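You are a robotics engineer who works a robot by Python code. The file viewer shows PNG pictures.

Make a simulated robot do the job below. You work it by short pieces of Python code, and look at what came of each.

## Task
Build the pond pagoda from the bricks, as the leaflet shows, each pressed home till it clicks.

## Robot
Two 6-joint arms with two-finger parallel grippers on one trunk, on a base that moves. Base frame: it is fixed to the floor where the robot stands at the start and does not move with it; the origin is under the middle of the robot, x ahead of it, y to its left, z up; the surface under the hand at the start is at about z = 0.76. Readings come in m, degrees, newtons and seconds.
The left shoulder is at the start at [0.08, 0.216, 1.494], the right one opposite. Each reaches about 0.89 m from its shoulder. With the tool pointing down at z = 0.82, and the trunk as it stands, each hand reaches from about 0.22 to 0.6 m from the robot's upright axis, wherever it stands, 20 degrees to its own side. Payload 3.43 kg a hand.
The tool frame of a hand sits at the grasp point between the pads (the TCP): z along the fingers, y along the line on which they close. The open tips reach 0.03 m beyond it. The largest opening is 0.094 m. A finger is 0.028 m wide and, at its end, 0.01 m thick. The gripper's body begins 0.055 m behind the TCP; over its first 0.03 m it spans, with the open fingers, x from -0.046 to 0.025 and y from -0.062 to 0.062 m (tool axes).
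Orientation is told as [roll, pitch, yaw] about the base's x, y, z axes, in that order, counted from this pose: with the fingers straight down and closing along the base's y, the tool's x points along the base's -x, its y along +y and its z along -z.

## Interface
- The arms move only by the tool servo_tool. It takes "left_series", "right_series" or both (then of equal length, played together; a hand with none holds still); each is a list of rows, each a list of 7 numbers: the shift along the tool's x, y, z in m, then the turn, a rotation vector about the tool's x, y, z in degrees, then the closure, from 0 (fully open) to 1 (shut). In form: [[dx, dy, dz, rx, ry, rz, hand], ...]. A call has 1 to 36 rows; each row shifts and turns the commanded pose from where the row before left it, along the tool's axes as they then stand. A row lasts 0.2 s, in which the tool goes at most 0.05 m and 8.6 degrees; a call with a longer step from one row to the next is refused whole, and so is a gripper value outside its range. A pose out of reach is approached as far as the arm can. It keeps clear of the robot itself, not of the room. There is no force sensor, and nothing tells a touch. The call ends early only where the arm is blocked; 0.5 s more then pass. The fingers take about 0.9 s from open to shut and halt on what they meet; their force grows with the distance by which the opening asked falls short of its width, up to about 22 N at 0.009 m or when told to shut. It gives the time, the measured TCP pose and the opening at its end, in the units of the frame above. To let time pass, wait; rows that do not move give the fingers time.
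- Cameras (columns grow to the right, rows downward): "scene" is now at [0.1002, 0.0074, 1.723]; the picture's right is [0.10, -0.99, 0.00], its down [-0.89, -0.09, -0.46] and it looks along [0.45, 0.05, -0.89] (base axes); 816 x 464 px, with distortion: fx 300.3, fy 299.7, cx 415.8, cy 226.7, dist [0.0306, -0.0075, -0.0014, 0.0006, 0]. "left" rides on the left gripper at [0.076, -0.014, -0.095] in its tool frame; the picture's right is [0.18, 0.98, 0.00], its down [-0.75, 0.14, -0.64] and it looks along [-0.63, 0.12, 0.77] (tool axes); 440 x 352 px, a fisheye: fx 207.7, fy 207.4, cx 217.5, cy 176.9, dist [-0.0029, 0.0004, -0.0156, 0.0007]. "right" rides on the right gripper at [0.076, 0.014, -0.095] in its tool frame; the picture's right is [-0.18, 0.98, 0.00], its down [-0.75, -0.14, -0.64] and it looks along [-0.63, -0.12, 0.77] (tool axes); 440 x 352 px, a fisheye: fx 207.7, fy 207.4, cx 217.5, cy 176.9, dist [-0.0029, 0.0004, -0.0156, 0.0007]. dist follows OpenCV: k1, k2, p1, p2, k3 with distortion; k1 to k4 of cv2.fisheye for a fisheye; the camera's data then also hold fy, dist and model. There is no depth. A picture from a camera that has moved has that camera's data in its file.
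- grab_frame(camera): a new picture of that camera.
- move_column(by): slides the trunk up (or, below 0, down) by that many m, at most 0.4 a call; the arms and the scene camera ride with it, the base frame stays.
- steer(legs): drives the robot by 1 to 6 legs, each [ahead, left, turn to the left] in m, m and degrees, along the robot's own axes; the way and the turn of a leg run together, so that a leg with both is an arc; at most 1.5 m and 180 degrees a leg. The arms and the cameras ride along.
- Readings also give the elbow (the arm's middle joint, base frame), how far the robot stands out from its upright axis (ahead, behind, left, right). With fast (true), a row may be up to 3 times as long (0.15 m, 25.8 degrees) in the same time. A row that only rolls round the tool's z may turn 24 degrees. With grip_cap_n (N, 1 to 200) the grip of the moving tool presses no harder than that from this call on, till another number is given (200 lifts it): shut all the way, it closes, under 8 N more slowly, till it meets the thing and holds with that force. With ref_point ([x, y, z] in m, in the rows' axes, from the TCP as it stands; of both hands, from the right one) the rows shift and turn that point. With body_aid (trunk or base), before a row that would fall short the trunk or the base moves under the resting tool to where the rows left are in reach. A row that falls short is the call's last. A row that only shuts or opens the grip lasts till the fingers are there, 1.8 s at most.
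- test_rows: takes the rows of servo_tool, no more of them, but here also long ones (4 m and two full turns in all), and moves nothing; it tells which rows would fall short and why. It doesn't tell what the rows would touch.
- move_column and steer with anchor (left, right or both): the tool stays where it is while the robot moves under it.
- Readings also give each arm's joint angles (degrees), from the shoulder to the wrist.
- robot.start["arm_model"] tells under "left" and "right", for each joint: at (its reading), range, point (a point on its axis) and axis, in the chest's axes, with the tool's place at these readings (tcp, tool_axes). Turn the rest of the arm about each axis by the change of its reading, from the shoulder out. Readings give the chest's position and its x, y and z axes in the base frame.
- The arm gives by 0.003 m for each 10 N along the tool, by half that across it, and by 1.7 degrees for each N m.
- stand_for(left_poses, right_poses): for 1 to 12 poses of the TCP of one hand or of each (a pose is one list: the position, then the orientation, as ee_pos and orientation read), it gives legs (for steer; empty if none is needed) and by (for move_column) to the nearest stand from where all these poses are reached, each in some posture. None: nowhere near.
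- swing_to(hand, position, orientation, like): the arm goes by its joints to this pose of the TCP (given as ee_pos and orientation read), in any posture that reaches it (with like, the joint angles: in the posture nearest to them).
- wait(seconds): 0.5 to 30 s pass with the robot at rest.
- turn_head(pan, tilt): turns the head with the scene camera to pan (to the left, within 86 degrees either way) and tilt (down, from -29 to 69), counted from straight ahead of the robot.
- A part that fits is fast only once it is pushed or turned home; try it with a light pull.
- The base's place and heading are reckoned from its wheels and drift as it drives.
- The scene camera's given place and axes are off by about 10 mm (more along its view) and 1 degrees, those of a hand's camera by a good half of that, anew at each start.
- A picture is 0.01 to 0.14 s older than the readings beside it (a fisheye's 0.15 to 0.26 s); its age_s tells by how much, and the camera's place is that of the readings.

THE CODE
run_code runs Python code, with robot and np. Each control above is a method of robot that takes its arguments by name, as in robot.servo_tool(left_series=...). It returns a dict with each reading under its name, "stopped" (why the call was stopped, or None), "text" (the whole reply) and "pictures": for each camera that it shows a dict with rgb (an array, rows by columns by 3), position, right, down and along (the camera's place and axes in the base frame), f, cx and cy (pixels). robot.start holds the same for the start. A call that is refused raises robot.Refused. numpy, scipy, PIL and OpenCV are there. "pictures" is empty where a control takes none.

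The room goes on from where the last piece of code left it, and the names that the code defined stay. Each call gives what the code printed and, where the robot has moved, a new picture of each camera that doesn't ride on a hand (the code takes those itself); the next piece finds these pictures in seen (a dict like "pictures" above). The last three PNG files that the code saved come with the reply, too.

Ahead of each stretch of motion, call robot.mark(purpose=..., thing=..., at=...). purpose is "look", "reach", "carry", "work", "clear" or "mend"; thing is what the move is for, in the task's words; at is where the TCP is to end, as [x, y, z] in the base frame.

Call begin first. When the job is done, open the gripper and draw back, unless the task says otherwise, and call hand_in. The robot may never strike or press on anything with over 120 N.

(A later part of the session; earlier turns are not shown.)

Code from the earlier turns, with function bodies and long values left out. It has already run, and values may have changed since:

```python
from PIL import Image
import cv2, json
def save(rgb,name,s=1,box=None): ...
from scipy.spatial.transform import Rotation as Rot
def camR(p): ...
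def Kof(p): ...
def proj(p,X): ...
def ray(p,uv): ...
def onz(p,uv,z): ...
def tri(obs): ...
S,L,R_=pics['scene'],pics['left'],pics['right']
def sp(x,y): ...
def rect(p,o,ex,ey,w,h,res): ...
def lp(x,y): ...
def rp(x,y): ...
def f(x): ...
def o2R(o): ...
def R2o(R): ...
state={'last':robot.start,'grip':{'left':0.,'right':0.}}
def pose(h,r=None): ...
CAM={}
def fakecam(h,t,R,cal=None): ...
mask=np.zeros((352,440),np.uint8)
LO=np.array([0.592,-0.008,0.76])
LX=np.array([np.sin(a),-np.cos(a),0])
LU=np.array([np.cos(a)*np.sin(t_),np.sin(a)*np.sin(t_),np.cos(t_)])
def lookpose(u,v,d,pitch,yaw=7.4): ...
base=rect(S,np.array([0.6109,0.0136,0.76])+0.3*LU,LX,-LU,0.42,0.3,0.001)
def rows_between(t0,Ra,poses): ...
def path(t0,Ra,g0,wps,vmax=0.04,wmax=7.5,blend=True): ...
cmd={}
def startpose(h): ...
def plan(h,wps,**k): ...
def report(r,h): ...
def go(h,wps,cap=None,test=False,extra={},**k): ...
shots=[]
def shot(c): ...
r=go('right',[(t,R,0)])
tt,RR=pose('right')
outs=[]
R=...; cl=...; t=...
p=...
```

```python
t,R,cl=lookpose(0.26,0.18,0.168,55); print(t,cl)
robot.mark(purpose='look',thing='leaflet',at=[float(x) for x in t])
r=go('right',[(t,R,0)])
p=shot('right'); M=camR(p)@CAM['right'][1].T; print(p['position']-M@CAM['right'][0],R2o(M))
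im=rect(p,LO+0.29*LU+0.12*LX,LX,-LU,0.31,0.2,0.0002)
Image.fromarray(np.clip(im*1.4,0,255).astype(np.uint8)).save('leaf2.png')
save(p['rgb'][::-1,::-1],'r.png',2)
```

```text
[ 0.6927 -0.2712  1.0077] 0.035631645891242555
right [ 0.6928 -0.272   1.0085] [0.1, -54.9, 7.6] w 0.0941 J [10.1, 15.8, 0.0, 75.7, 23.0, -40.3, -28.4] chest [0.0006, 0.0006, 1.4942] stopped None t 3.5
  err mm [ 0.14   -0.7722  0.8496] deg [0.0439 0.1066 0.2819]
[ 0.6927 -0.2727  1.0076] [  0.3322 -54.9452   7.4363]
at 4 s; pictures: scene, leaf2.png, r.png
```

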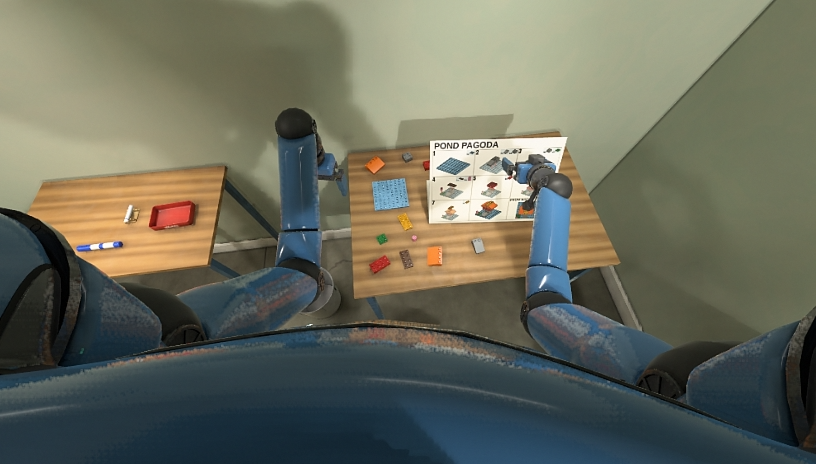

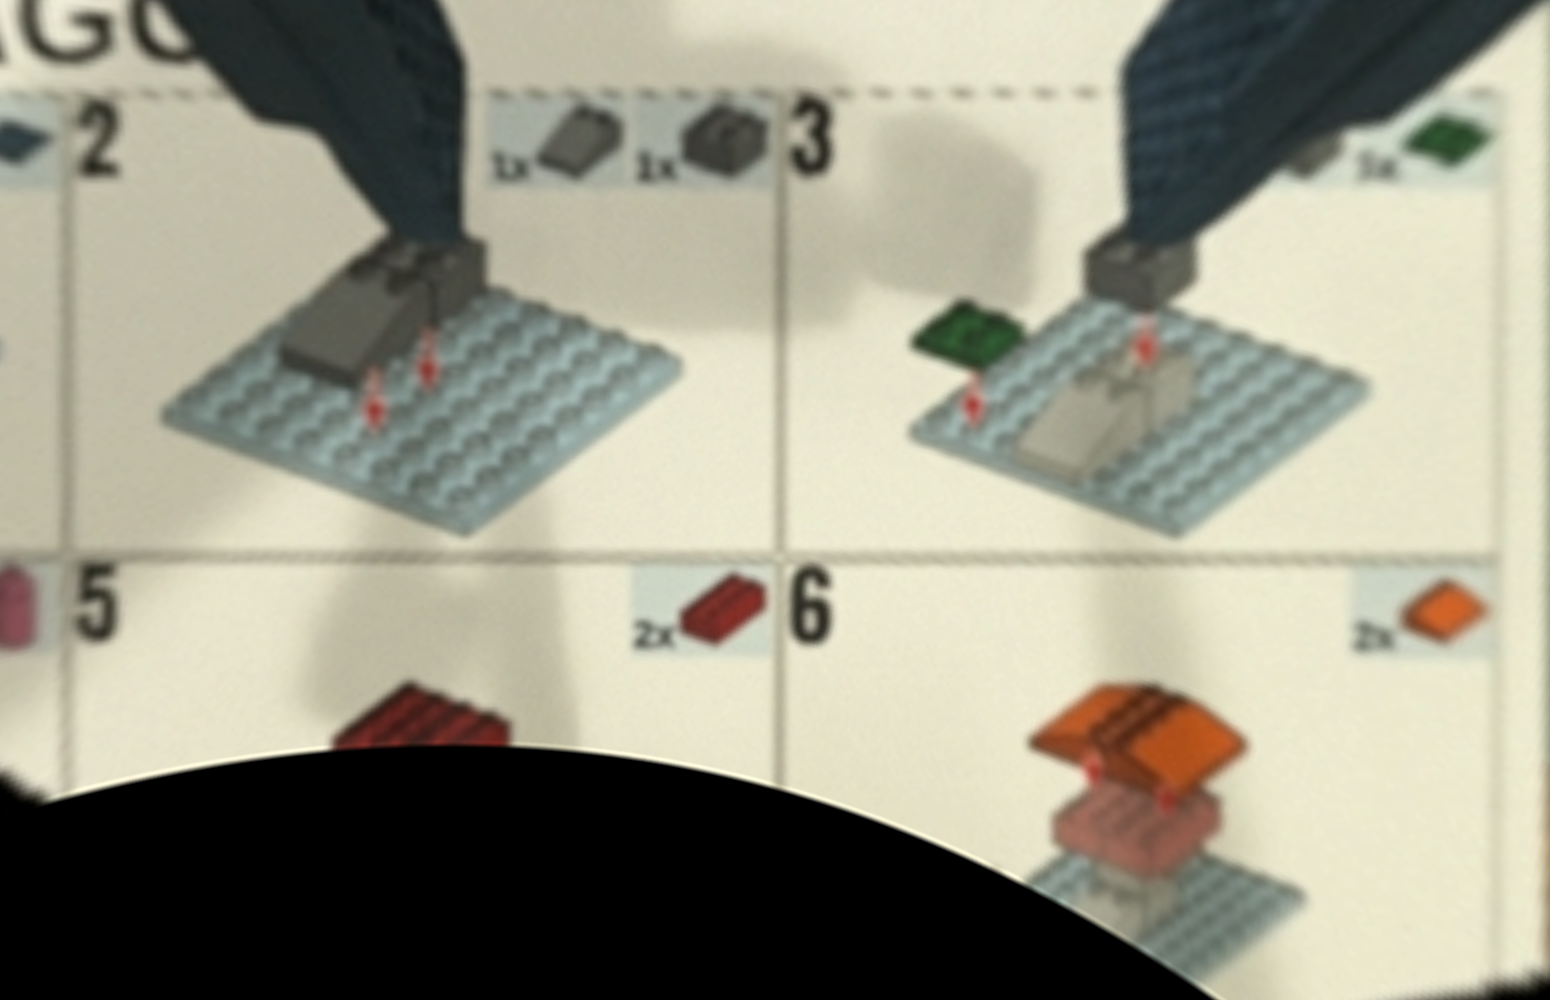

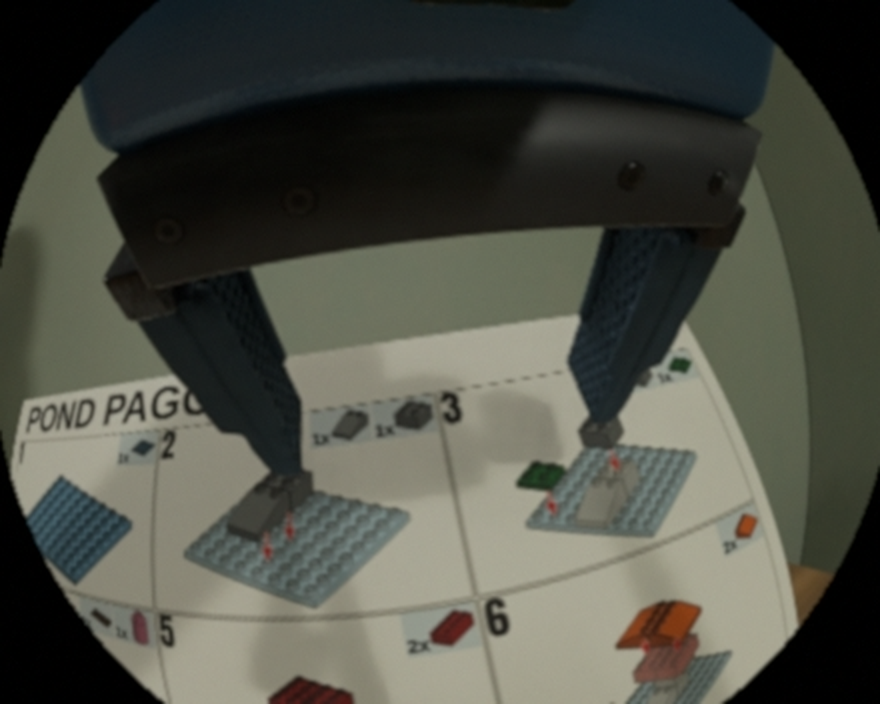

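```python
# model in studs: x,y,w,d,z0(in pitches above plate top),h
B,PL=1.2,0.4
MODEL={'slope':(3,0,2,3,0,B),'g1':(3,3,2,2,0,B),'g2':(3,3,2,2,B,B),'green':(0,0,2,2,0,PL),'brown':(2,3,4,2,2*B,PL),'pink':(0,0,1,1,PL,B),
'redL':(2,2,2,4,2*B+PL,B),'redR':(4,2,2,4,2*B+PL,B),'orL':(1,2,3,4,3*B+PL,B),'orR':(4,2,3,4,3*B+PL,B),'yel':(3,2,2,4,4*B+PL,PL)}
def boxedges(x,y,w,d,z,h):
    V=np.array([[x+i*w,y+j*d,z+k*h] for i in(0,1) for j in(0,1) for k in(0,1)],float)
    return [(V[a],V[b]) for a in range(8) for b in range(a+1,8) if bin(a^b).count('1')==1 and 2 not in (a,b)]
def overlay(im,c00,c80,c88,names,box,s=4,lift={}):
    ex=(np.array(c80)-c00)/8; ey=(np.array(c88)-np.array(c80))/8; sc=np.hypot(ex[0],ey[0]); se=np.hypot(ex[1],ey[1])/sc; ez=np.array([0,-sc*np.sqrt(1-se**2)])
    a=np.array(Image.fromarray(im).crop(box).resize(((box[2]-box[0])*s,(box[3]-box[1])*s),Image.BICUBIC)); b=a.copy()
    f=lambda v:tuple(np.round((np.array(c00)+v[0]*ex+v[1]*ey+v[2]*ez-box[:2])*s).astype(int).tolist())
    for n in names:
        m=list(MODEL[n]); m[4]+=lift.get(n,0)
        for u,v in boxedges(*m): cv2.line(b,f(u),f(v),(255,0,255),1,cv2.LINE_AA)
    for u,v in boxedges(0,0,8,8,-PL,PL): cv2.line(b,f(u),f(v),(0,0,255),1,cv2.LINE_AA)
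    return np.hstack([a,b])
im2=np.array(Image.open('leaf2.png')); im1=np.clip(np.array(Image.open('leaf1.png'))*1.5,0,255).astype(np.uint8)
Image.fromarray(overlay(im2,(912,426),(1181,523),(1369,382),['slope','g1'],(890,220,1390,560),2)).save('o3.png')
Image.fromarray(overlay(im1,(596,657),(737,709),(835,635),['slope','g1','g2','green','pink','brown'],(580,490,850,730),3)).save('o5.png')
A=overlay(im1,(1081,663),(1214,711),(1309,640),['slope','g1','g2','green','pink','redL','redR'],(1060,500,1330,730),3)
Bq=overlay(im1,(553,945),(744,1014),(878,915),['g1','g2','pink','redL','redR','orL','orR','yel'],(540,745,900,975),2)
W=np.zeros((A.shape[0]+Bq.shape[0],A.shape[1],3),np.uint8); W[:A.shape[0]]=A; W[A.shape[0]:,:Bq.shape[1]]=Bq; Image.fromarray(W).save('o6.png')
```

```text
at 4 s; pictures: o3.png, o5.png, o6.png
```

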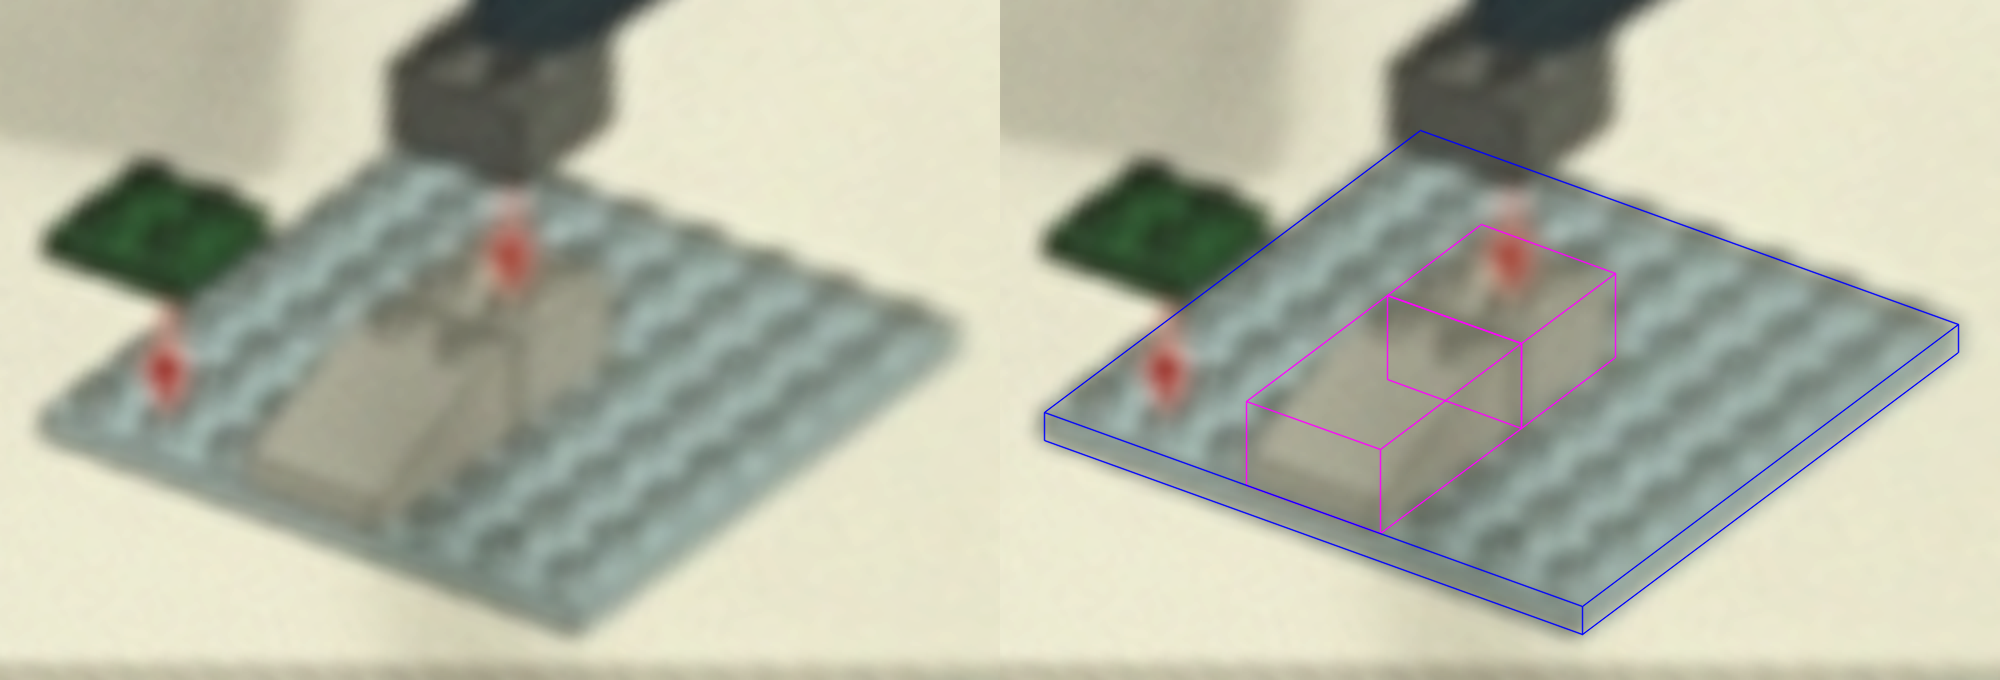

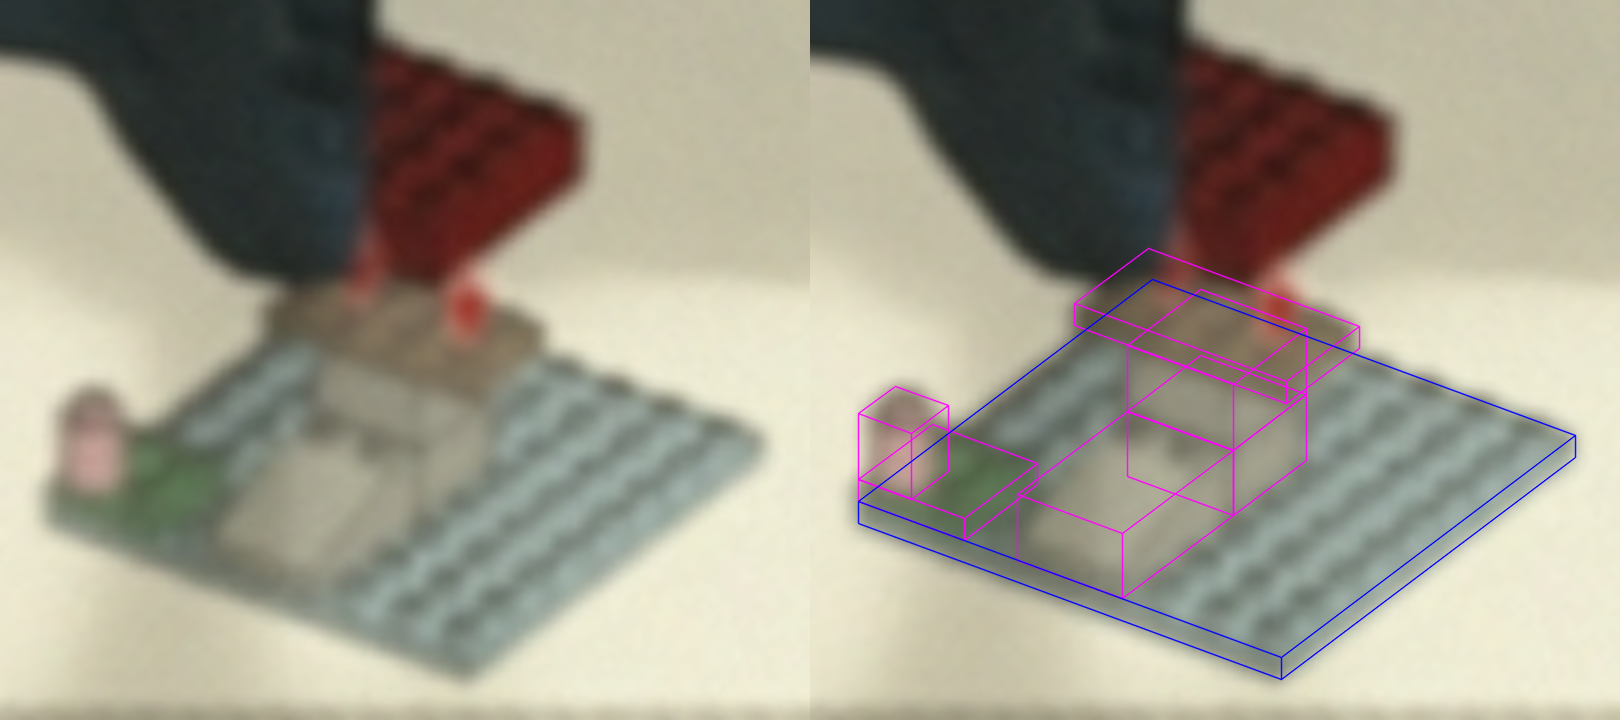

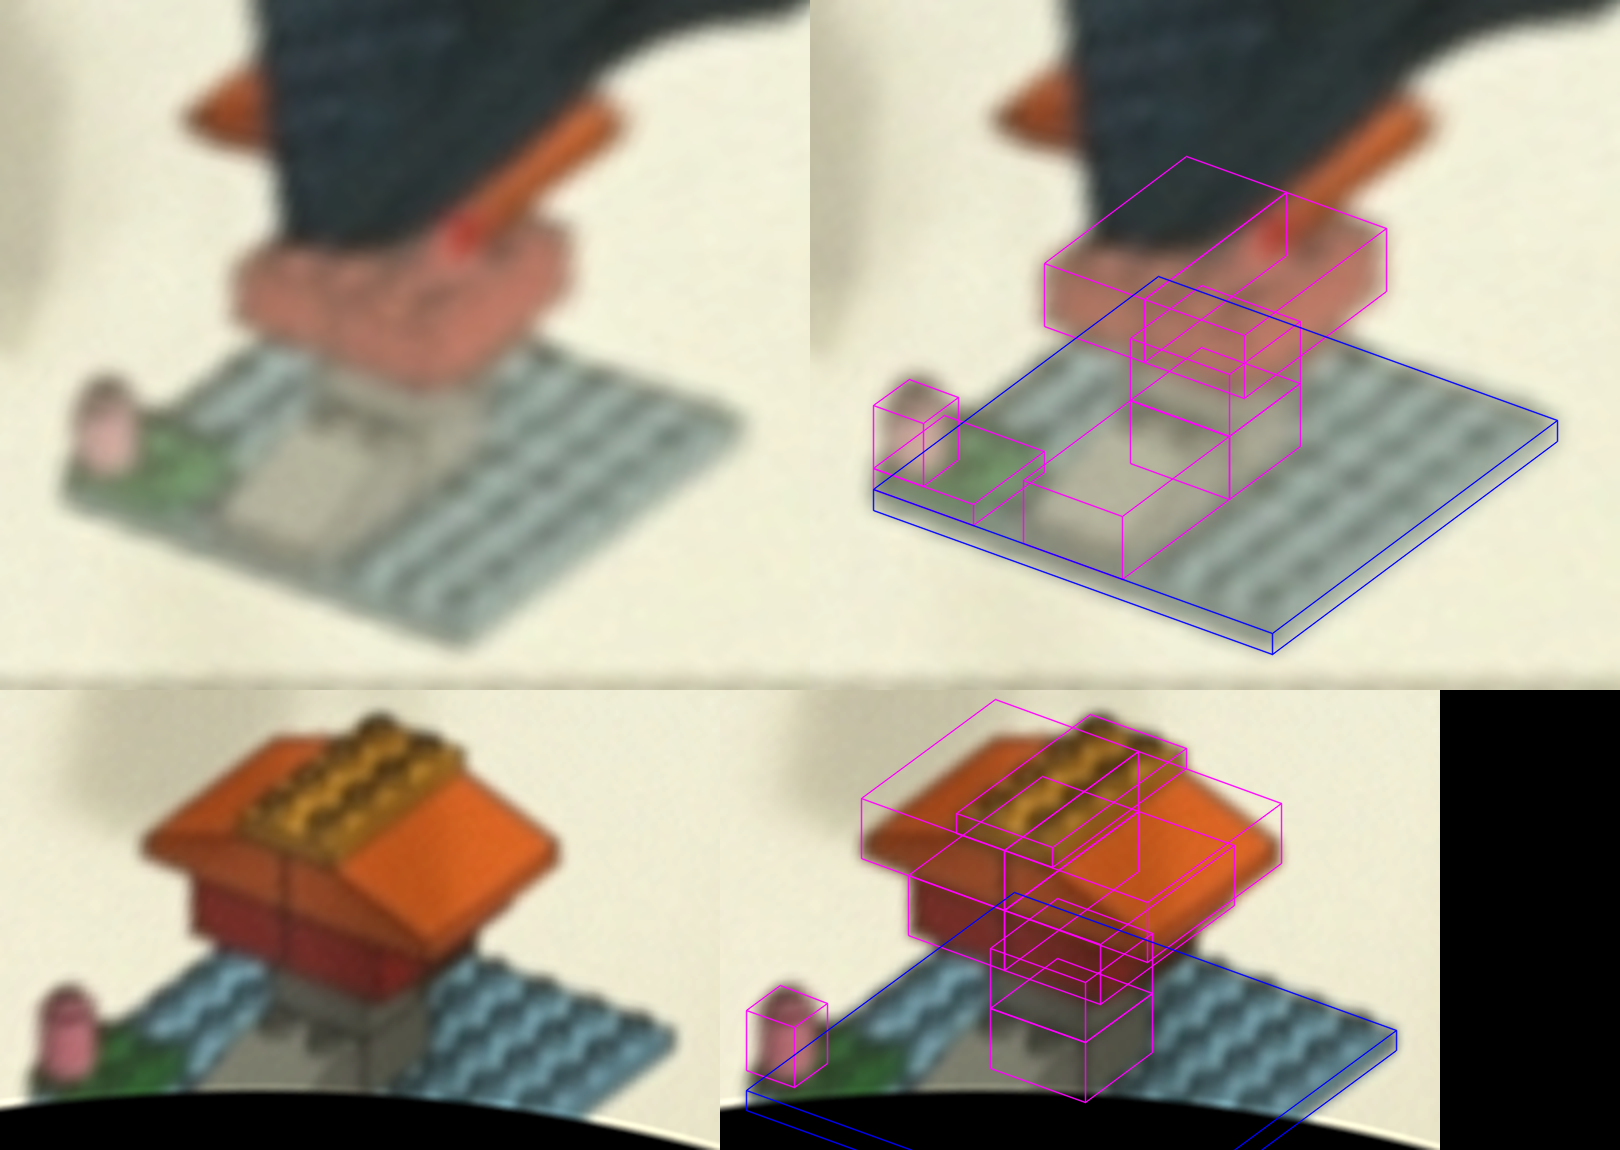

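```python
img=rect(L,(1.15,0.45,0.77),(0,-1,0),(-1,0,0),1.15,0.9,0.001); Image.fromarray(img).save('top.png')
print(onz(L,[(79,199),(86,186)],0.775))
print('bin',onz(L,[lp(565,92)],0.28),onz(S,[(320,295)],0.28))
print('legs',onz(S,[(371,299),(380,316)],0.72),onz(S,[(582,270),(540,298)],0.72))
def P6(x,y,z,yaw): return [x,y,z,0,0,yaw]
print(robot.stand_for(left_poses=[P6(.705,.15,.8,14),P6(.705,.15,.92,14),P6(.83,.23,.795,14),P6(.88,.106,.795,14),P6(.85,.02,.795,14),P6(.42,.146,.795,14),P6(.467,-.036,.795,14),P6(.515,-.184,.795,14)])['text'])
print(robot.stand_for(left_poses=[P6(.705,.15,.8,14),P6(.705,.15,.92,14),P6(.42,.146,.795,14),P6(.467,-.036,.795,14),P6(.515,-.184,.795,14)])['text'])
print(robot.stand_for(left_poses=[P6(.88,.106,.795,14)])['text'])
save(seen['scene']['rgb'],'s.png',2)
```

```text
[[ 0.9374 -0.0818  0.775 ]
 [ 0.8707 -0.0349  0.775 ]]
bin [[0.4448 0.5353 0.28  ]] [[0.4183 0.5048 0.28  ]]
legs [[0.3253 0.1811 0.72  ]
 [0.2738 0.1425 0.72  ]] [[ 0.502  -0.5292  0.72  ]
 [ 0.3878 -0.3778  0.72  ]]
legs: None
by: None
legs: [[0.225, -0.15, 0.0], [0.0, 0.0, -30.0]]
by: 0.0
legs: [[0.225, -0.15, 0.0], [0.0, 0.0, -15.0]]
by: -0.3
at 4 s; pictures: scene, top.png, s.png
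```

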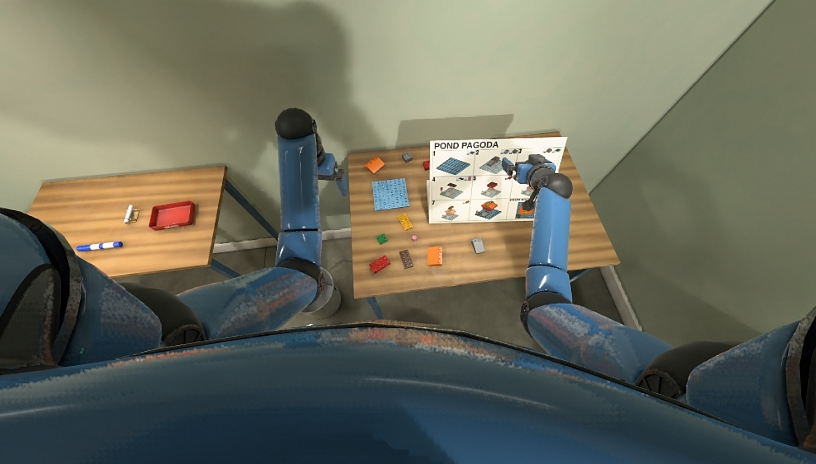

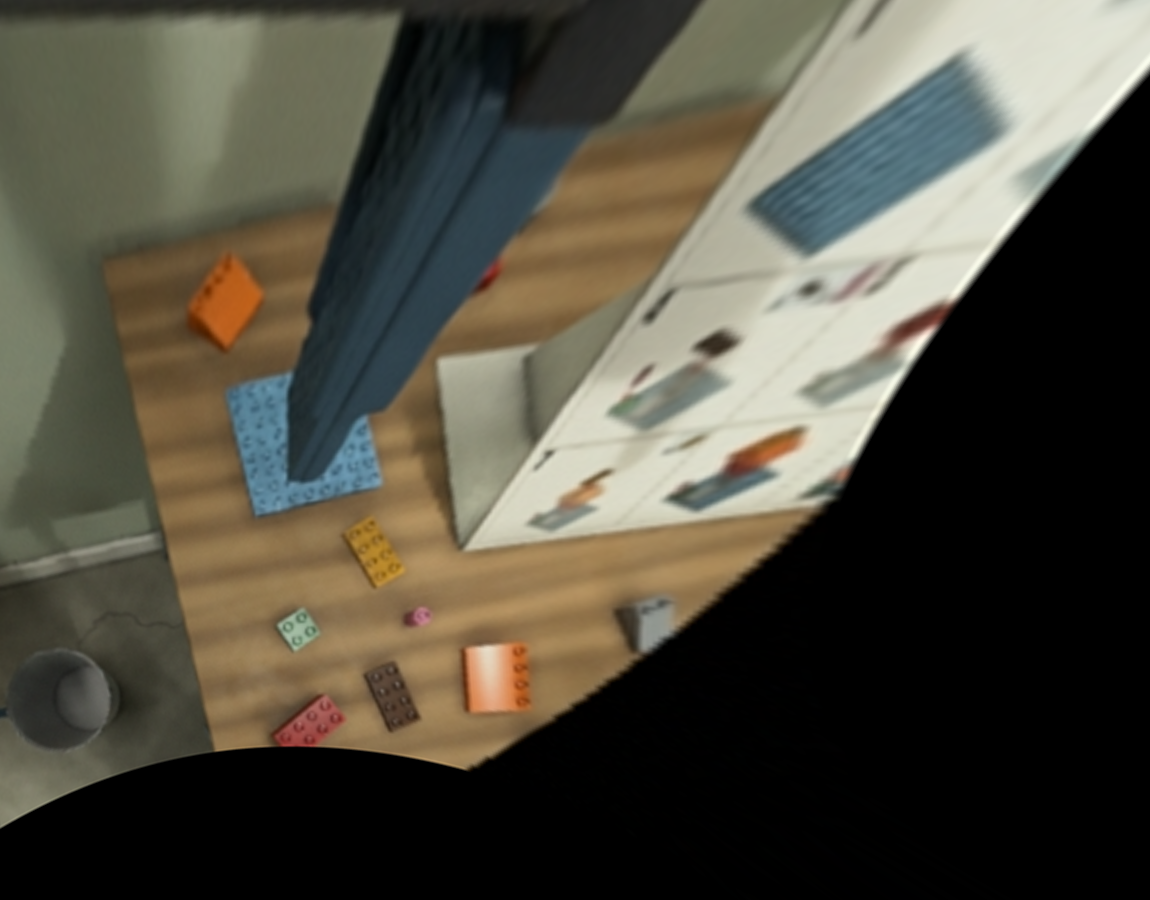

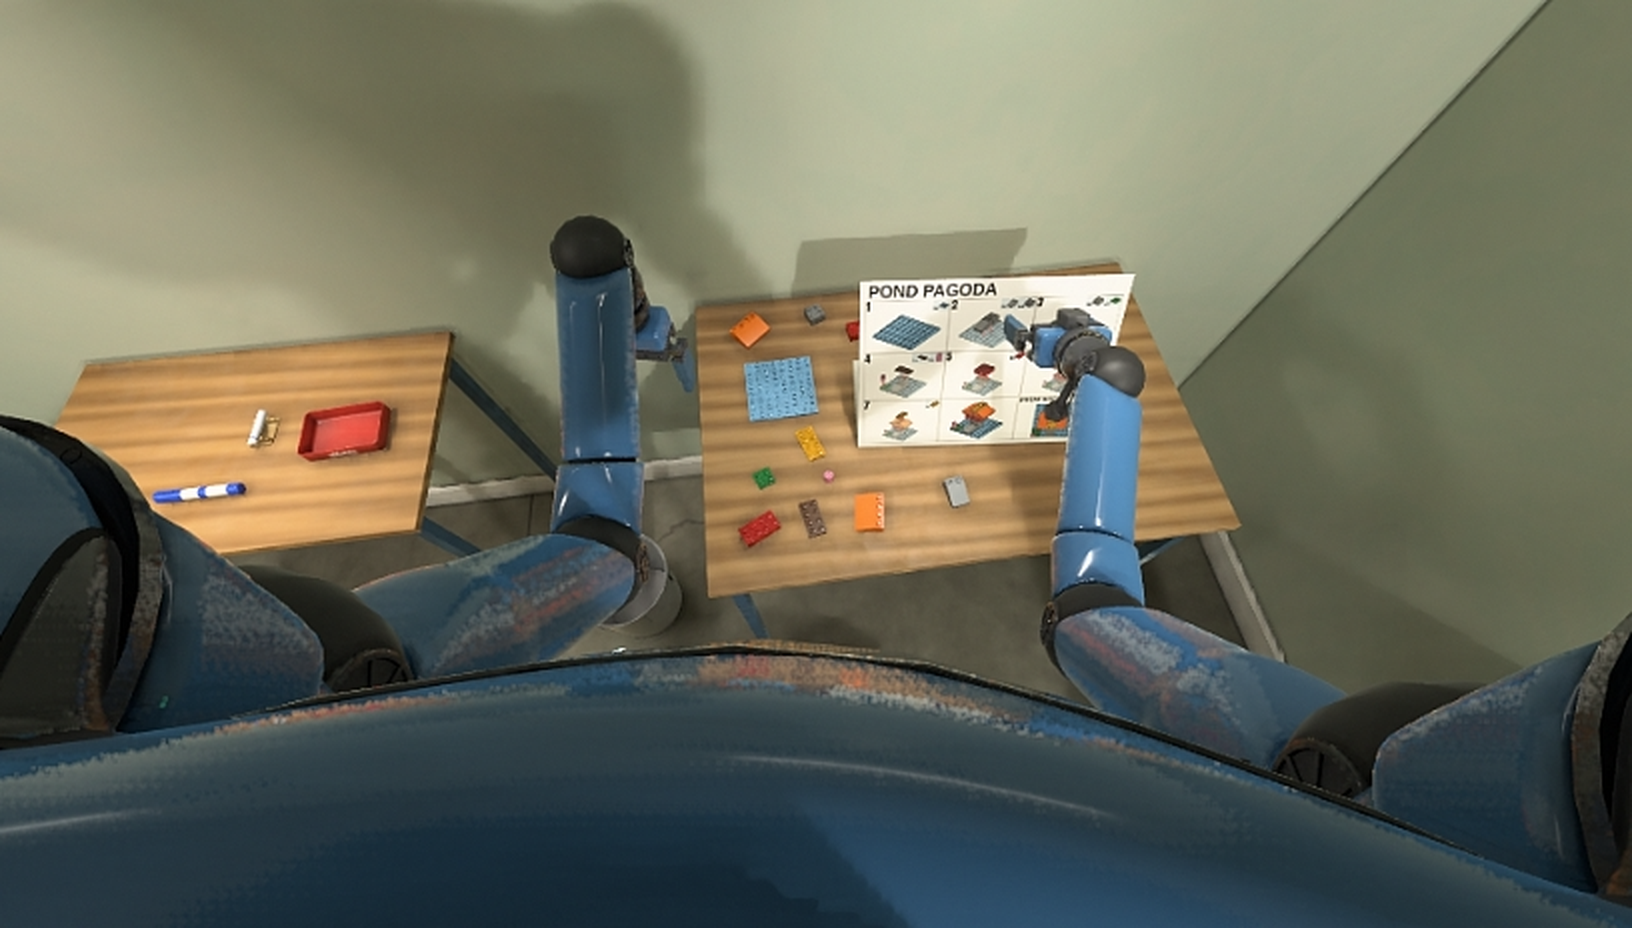

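```python
robot.mark(purpose='look',thing='room beside the table',at=state['last']['right_ee_pos'])
r=robot.turn_head(pan=-55,tilt=50); state['last']=r
p=shot('scene'); save(p['rgb'],'s.png',2)
print(onz(S,[(608,278),(640,335)],0.0))
print(onz(R_,[rp(245,62),rp(215,25),rp(60,222)],0.0),onz(R_,[rp(245,62),rp(215,25),rp(60,222)],0.7))
```

```text
[[ 0.7562 -1.0562 -0.    ]
 [ 0.4501 -1.1638  0.    ]]
[[ 0.0614 -0.8094  0.    ]
 [-0.0671 -0.8606  0.    ]
 [ 0.0881 -1.4867  0.    ]] [[ 0.2815 -0.3612  0.7   ]
 [ 0.2373 -0.3788  0.7   ]
 [ 0.2907 -0.5942  0.7   ]]
at 5 s; pictures: scene, s.png
```

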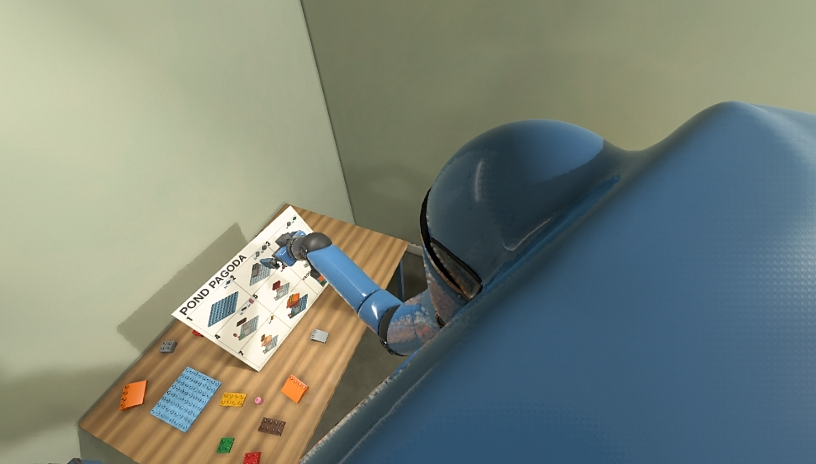

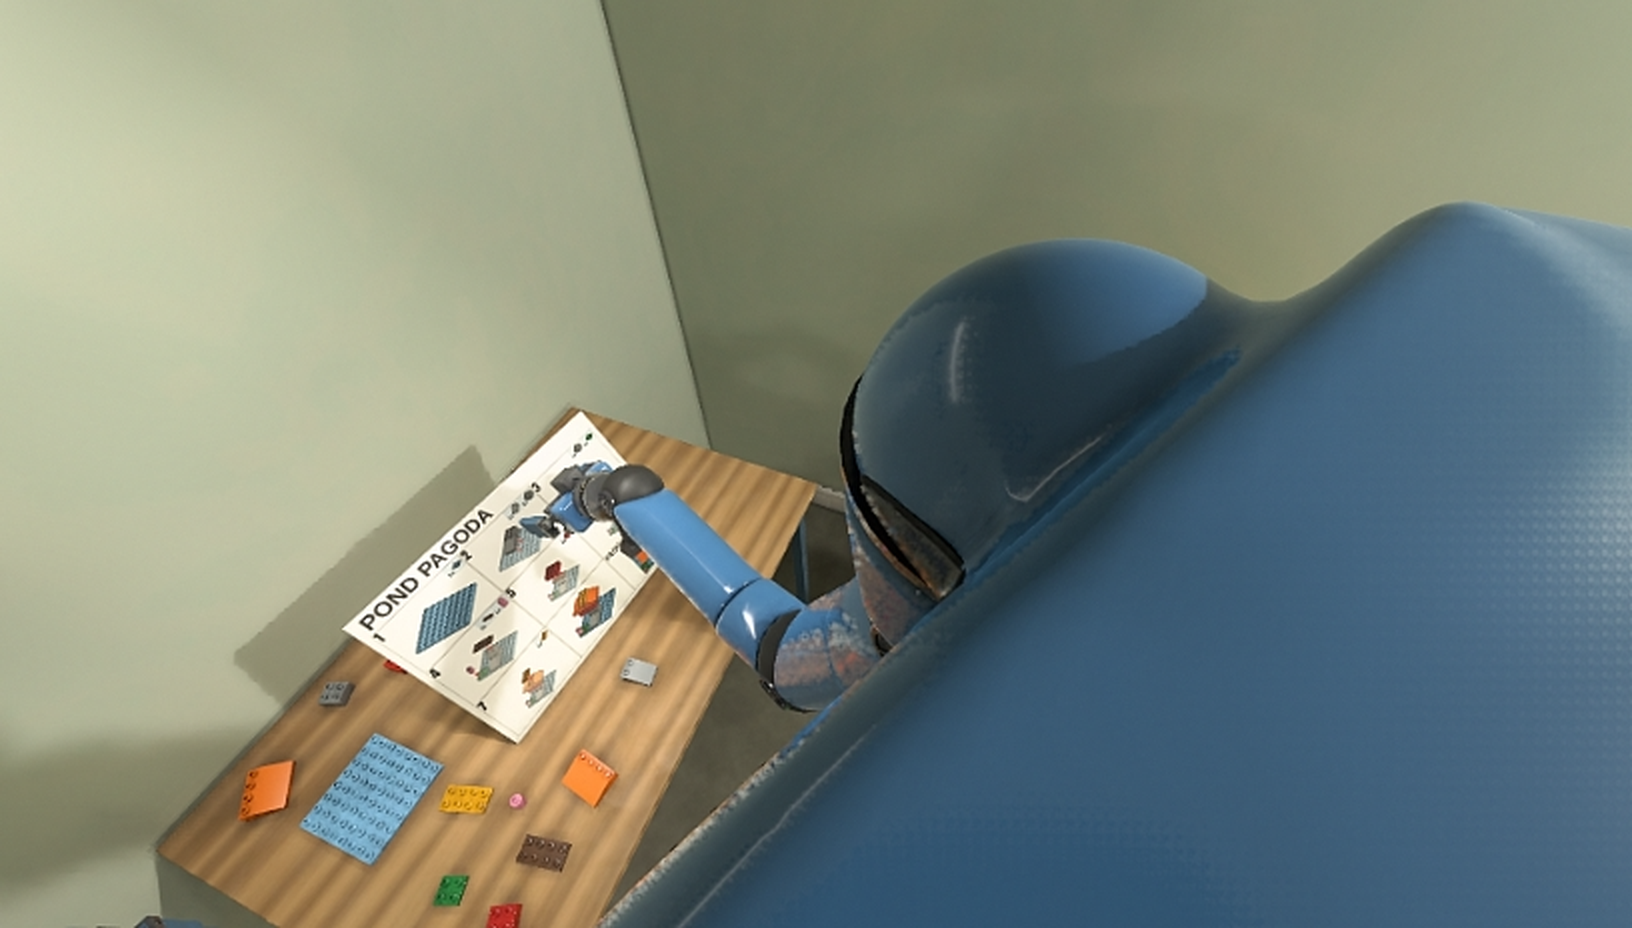

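```python
ims=[]
for p in (R_,L,S):
    im=rect(p,(1.2,0.9,0.0),(0,-1,0),(-1,0,0),2.3,1.6,0.004); im=np.clip(im*1.6,0,255).astype(np.uint8).copy()
    for x in np.arange(-0.4,1.21,0.2): cv2.line(im,(0,int((1.2-x)/.004)),(im.shape[1],int((1.2-x)/.004)),(255,0,0) if abs(x)<1e-6 else (0,120,255),1)
    for y in np.arange(-1.4,0.9,0.2): cv2.line(im,(int((0.9-y)/.004),0),(int((0.9-y)/.004),im.shape[0]),(255,0,0) if abs(y)<1e-6 else (0,120,255),1)
    ims.append(im)
Image.fromarray(np.vstack(ims)).resize((862,1800)).save('floor.png')
```

```text
at 5 s; pictures: floor.png
```

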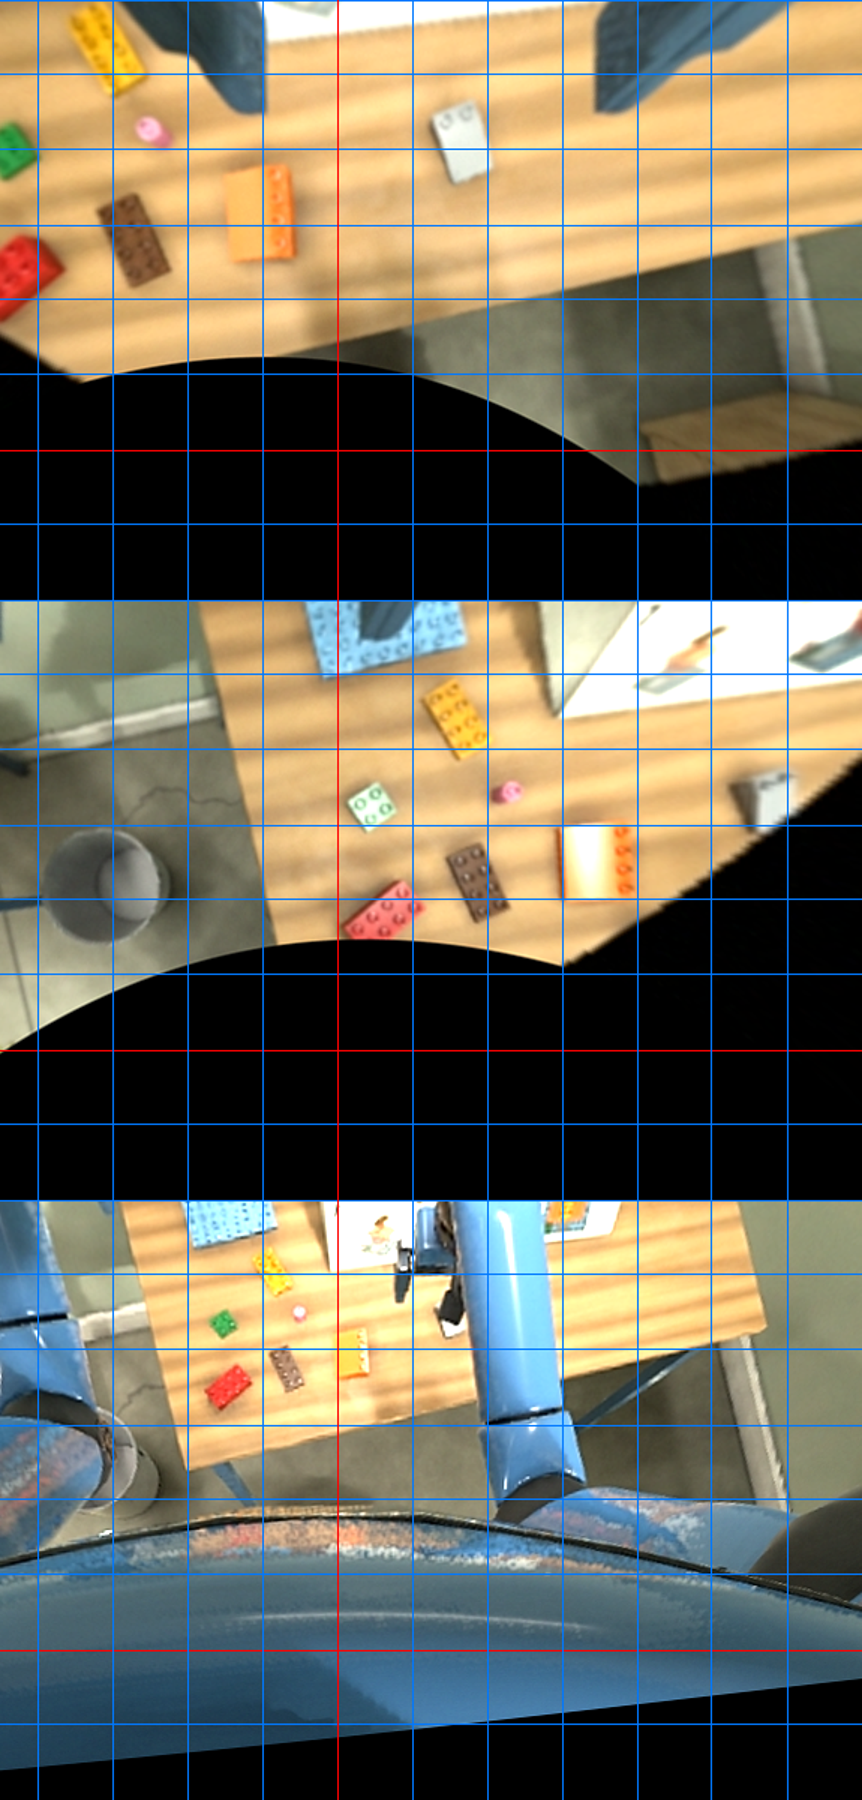

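```python
wps=[((0.50,-0.37,1.02),o2R([0,-25,20]),0),((0.27,-0.48,1.01),o2R([0,-5,38]),0),((0.04,-0.48,1.0),o2R([0,0,55]),0)]
rows,ps=plan('right',wps,vmax=0.047,wmax=8); tr=robot.test_rows(right_series=rows)['text']; print(len(rows),tr)
if 'every row is in reach' in tr:
    robot.mark(purpose='clear',thing='leaflet',at=[0.04,-0.48,1.0])
    r=go('right',wps,vmax=0.047,wmax=8); print(r['stands out'],r['right_elbow'])
    r=robot.turn_head(pan=8,tilt=62); state['last']=r
    p=shot('right'); save(np.clip(p['rgb']*1.5,0,255).astype(np.uint8)[::-1,::-1],'r.png',3)
```

```text
16 every row is in reach
right [ 0.0391 -0.4795  0.9982] [-0.1, -0.1, 54.9] w 0.0941 J [99.0, -12.8, 0.0, 122.3, 0.1, -109.5, -154.0] chest [0.0003, 0.0004, 1.4942] stopped None t 8.9
  err mm [-0.9  0.5 -1.8] deg [ 0.0244 -0.1393 -0.1001]
[0.579, 0.336, 0.349, 0.56] [0.0868, -0.1704, 1.1348]
at 11 s; pictures: scene, r.png
```

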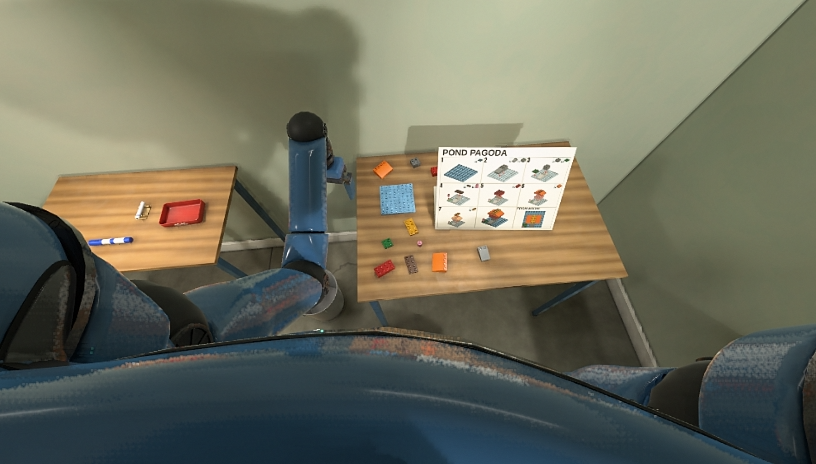

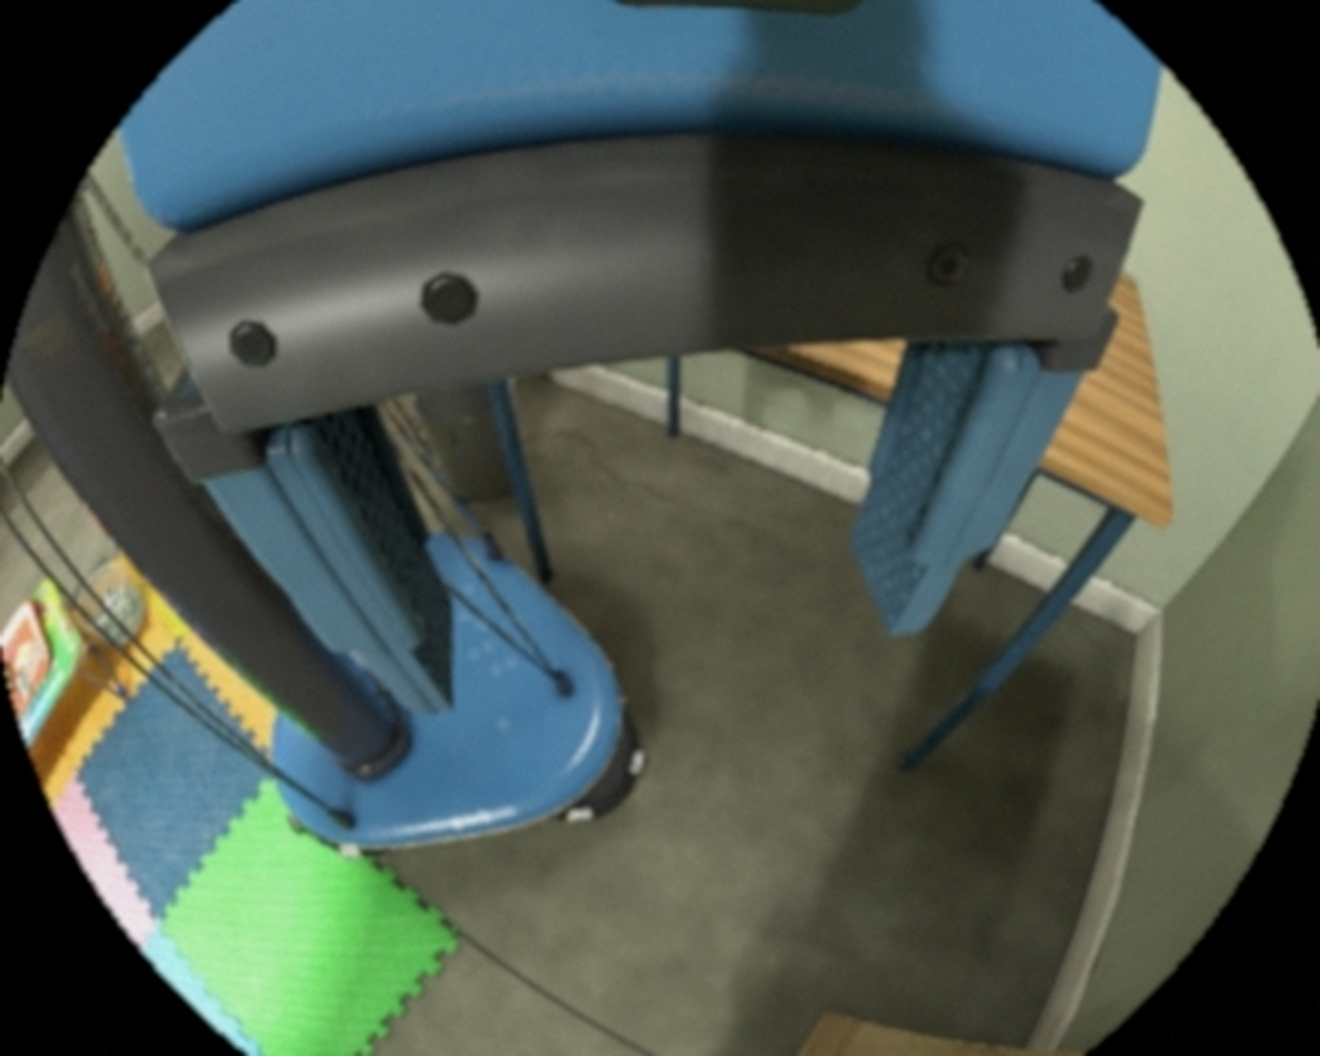

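```python
pb=shots[-1]
def fp(x,y): return (440-x/3-.5,352-y/3-.5)
TO=np.array([0.30,0.21]); ED=np.array([np.cos(np.radians(13.9)),np.sin(np.radians(13.9))]); ES=np.array([ED[1],-ED[0]])
def ds(X): X=np.atleast_2d(X)[:,:2]-TO; return np.c_[X@ED,X@ES]
for n,uv,z in [('legNL',(547,578),0),('legNR',(907,767),0),('legFL',(673,436),0),('legFR',(980,567),0),('wall',(860,500),0),('corner',(1140,632),0),('cab',(828,1016),0),('cab.4',(828,1016),0.4),('wheel',(643,765),0.06),('wheel',(585,820),0.06),('basefront',(612,660),0.16),('basefront',(560,600),0.16),('baseleft',(490,540),0.16),('stay',(565,688),0.2),('col',(375,755),0.2),('mat',(460,942),0),('tabNR',(1168,525),0.76),('tabFR',(1133,278),0.76),('bin',(490,495),0)]:
    X=onz(pb,[fp(*uv)],z); print(n,X[0],ds(X)[0])
# front stay: where at table height?
for uv in [(565,688),(455,590),(490,590),(400,420),(385,405)]:
    r_=ray(pb,[fp(*uv)])[0]
    print(uv,[ (pb['position']+r_*(y-pb['position'][1])/r_[1]).round(3).tolist() for y in (-0.2,-0.1,0)])
im=rect(pb,(1.2,0.9,0.0),(0,-1,0),(-1,0,0),2.3,2.0,0.002); im=np.clip(im*1.5,0,255).astype(np.uint8).copy()
for x in np.arange(-0.8,1.21,0.2): cv2.line(im,(0,int((1.2-x)/.002)),(im.shape[1],int((1.2-x)/.002)),(255,0,0) if abs(x)<1e-6 else (0,120,255),1)
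for y in np.arange(-1.4,0.9,0.2): cv2.line(im,(int((0.9-y)/.002),0),(int((0.9-y)/.002),im.shape[0]),(255,0,0) if abs(y)<1e-6 else (0,120,255),1)
Image.fromarray(im).save('floor.png')
```

```text
legNL [0.3449 0.183  0.    ] [0.0371 0.037 ]
legNR [ 0.5252 -0.6308  0.    ] [0.0166 0.8703]
legFL [0.8599 0.3023 0.    ] [0.5657 0.0449]
legFR [ 1.0555 -0.5155  0.    ] [0.5591 0.8857]
wall [ 1.0189 -0.1797  0.    ] [0.6042 0.551 ]
corner [ 1.2003 -0.9704  0.    ] [0.5904 1.3621]
cab [ 0.0741 -0.8104  0.    ] [-0.4644  0.9362]
cab.4 [ 0.0411 -0.7094  0.4   ] [-0.4721  0.8303]
wheel [ 0.1894 -0.2751  0.06  ] [-0.224   0.4444]
wheel [ 0.0515 -0.2786  0.06  ] [-0.3586  0.4146]
basefront [ 0.2627 -0.1315  0.16  ] [-0.1182  0.3225]
basefront [0.2783 0.0234 0.16  ] [-0.0659  0.1759]
baseleft [0.2676 0.2303 0.16  ] [-0.0266 -0.0275]
stay [ 0.1634 -0.1334  0.2   ] [-0.2151  0.3005]
col [-0.1446 -0.0159  0.2   ] [-0.4858  0.1125]
mat [-0.2621 -0.2879  0.    ] [-0.6653  0.3483]
tabNR [ 0.4977 -0.6648  0.76  ] [-0.0182  0.8967]
tabFR [ 1.1221 -0.5249  0.76  ] [0.6215 0.9109]
bin [0.3982 0.4788 0.    ] [ 0.1599 -0.2374]
(565, 688) [[0.134, -0.2, 0.348], [0.178, -0.1, 0.126], [0.223, 0.0, -0.097]]
(455, 590) [[0.061, -0.2, 0.657], [0.084, -0.1, 0.526], [0.107, 0.0, 0.396]]
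(490, 590) [[0.091, -0.2, 0.625], [0.123, -0.1, 0.486], [0.155, 0.0, 0.346]]
(400, 420) [[0.073, -0.2, 0.844], [0.1, -0.1, 0.769], [0.126, 0.0, 0.695]]
(385, 405) [[0.067, -0.2, 0.861], [0.092, -0.1, 0.791], [0.117, 0.0, 0.722]]
at 11 s; pictures: floor.png
```

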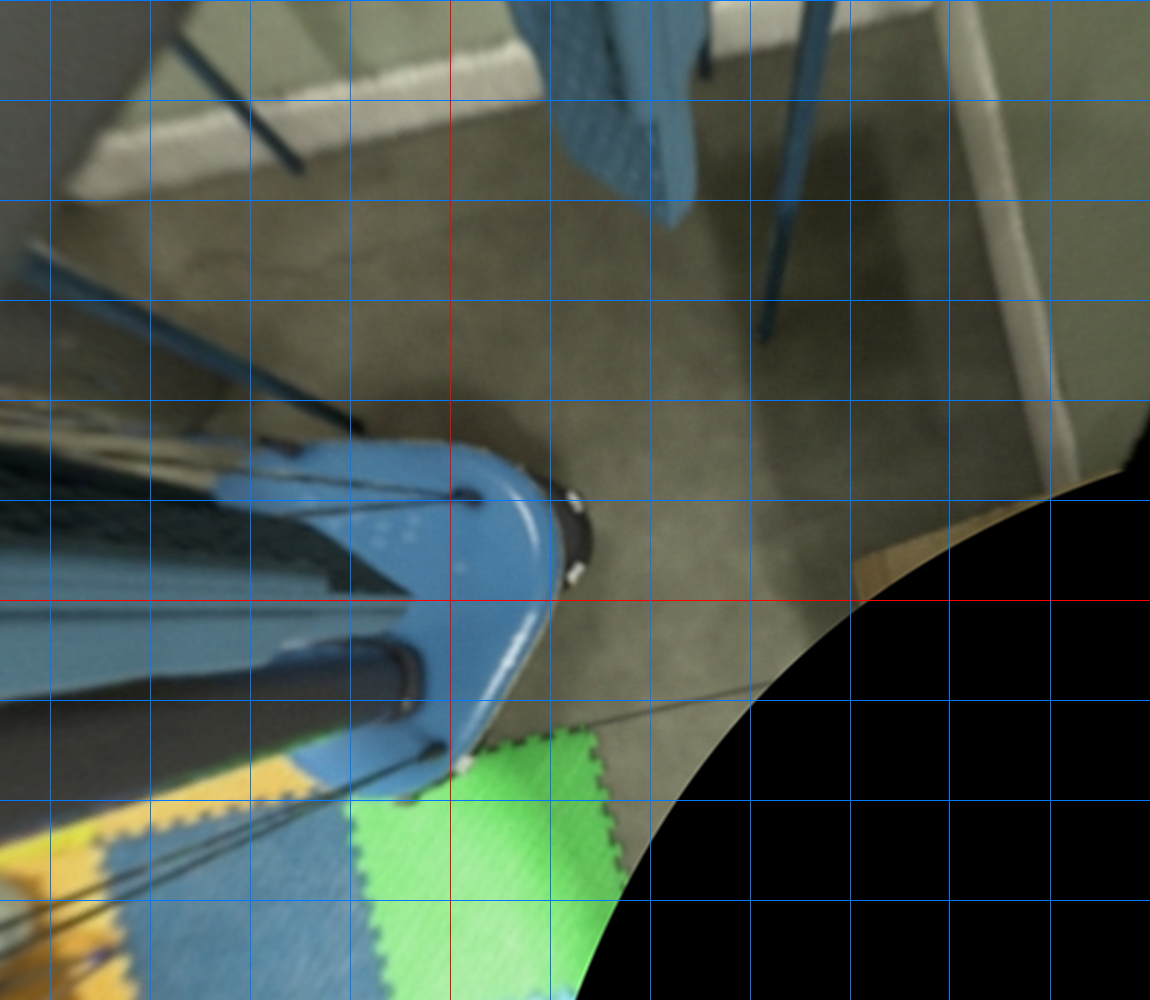

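```python
E=onz(R_,[rp(70,483),rp(300,268),rp(545,100),rp(760,22)],0.76); print(E, ds(E))
k=np.polyfit(E[:,1],E[:,0],1); print('edge angle',np.degrees(np.arctan(-k[0])))
E2=onz(L,[lp(406,2),lp(421,210),lp(432,420)],0.76); print(E2,ds(E2))
E3=onz(L,[lp(432,420),lp(300,421),lp(90,419)],0.76); print(E3,ds(E3))
```

```text
[[ 0.5016 -0.6667  0.76  ]
 [ 0.4298 -0.329   0.76  ]
 [ 0.3863 -0.1752  0.76  ]
 [ 0.3648 -0.0719  0.76  ]] [[-0.0149  0.8995]
 [-0.0034  0.5544]
 [-0.0087  0.3946]
 [-0.0048  0.2892]]
edge angle 13.066250387434879
[[0.3989 0.2355 0.76  ]
 [0.5994 0.2841 0.76  ]
 [0.9005 0.3499 0.76  ]] [[ 0.1021 -0.001 ]
 [ 0.3084 -0.    ]
 [ 0.6165  0.0085]]
[[ 0.9005  0.3499  0.76  ]
 [ 0.9446  0.1566  0.76  ]
 [ 1.0754 -0.3231  0.76  ]] [[0.6165 0.0085]
 [0.6129 0.2067]
 [0.6246 0.7038]]
at 11 s; pictures: none, as the robot has not moved
```

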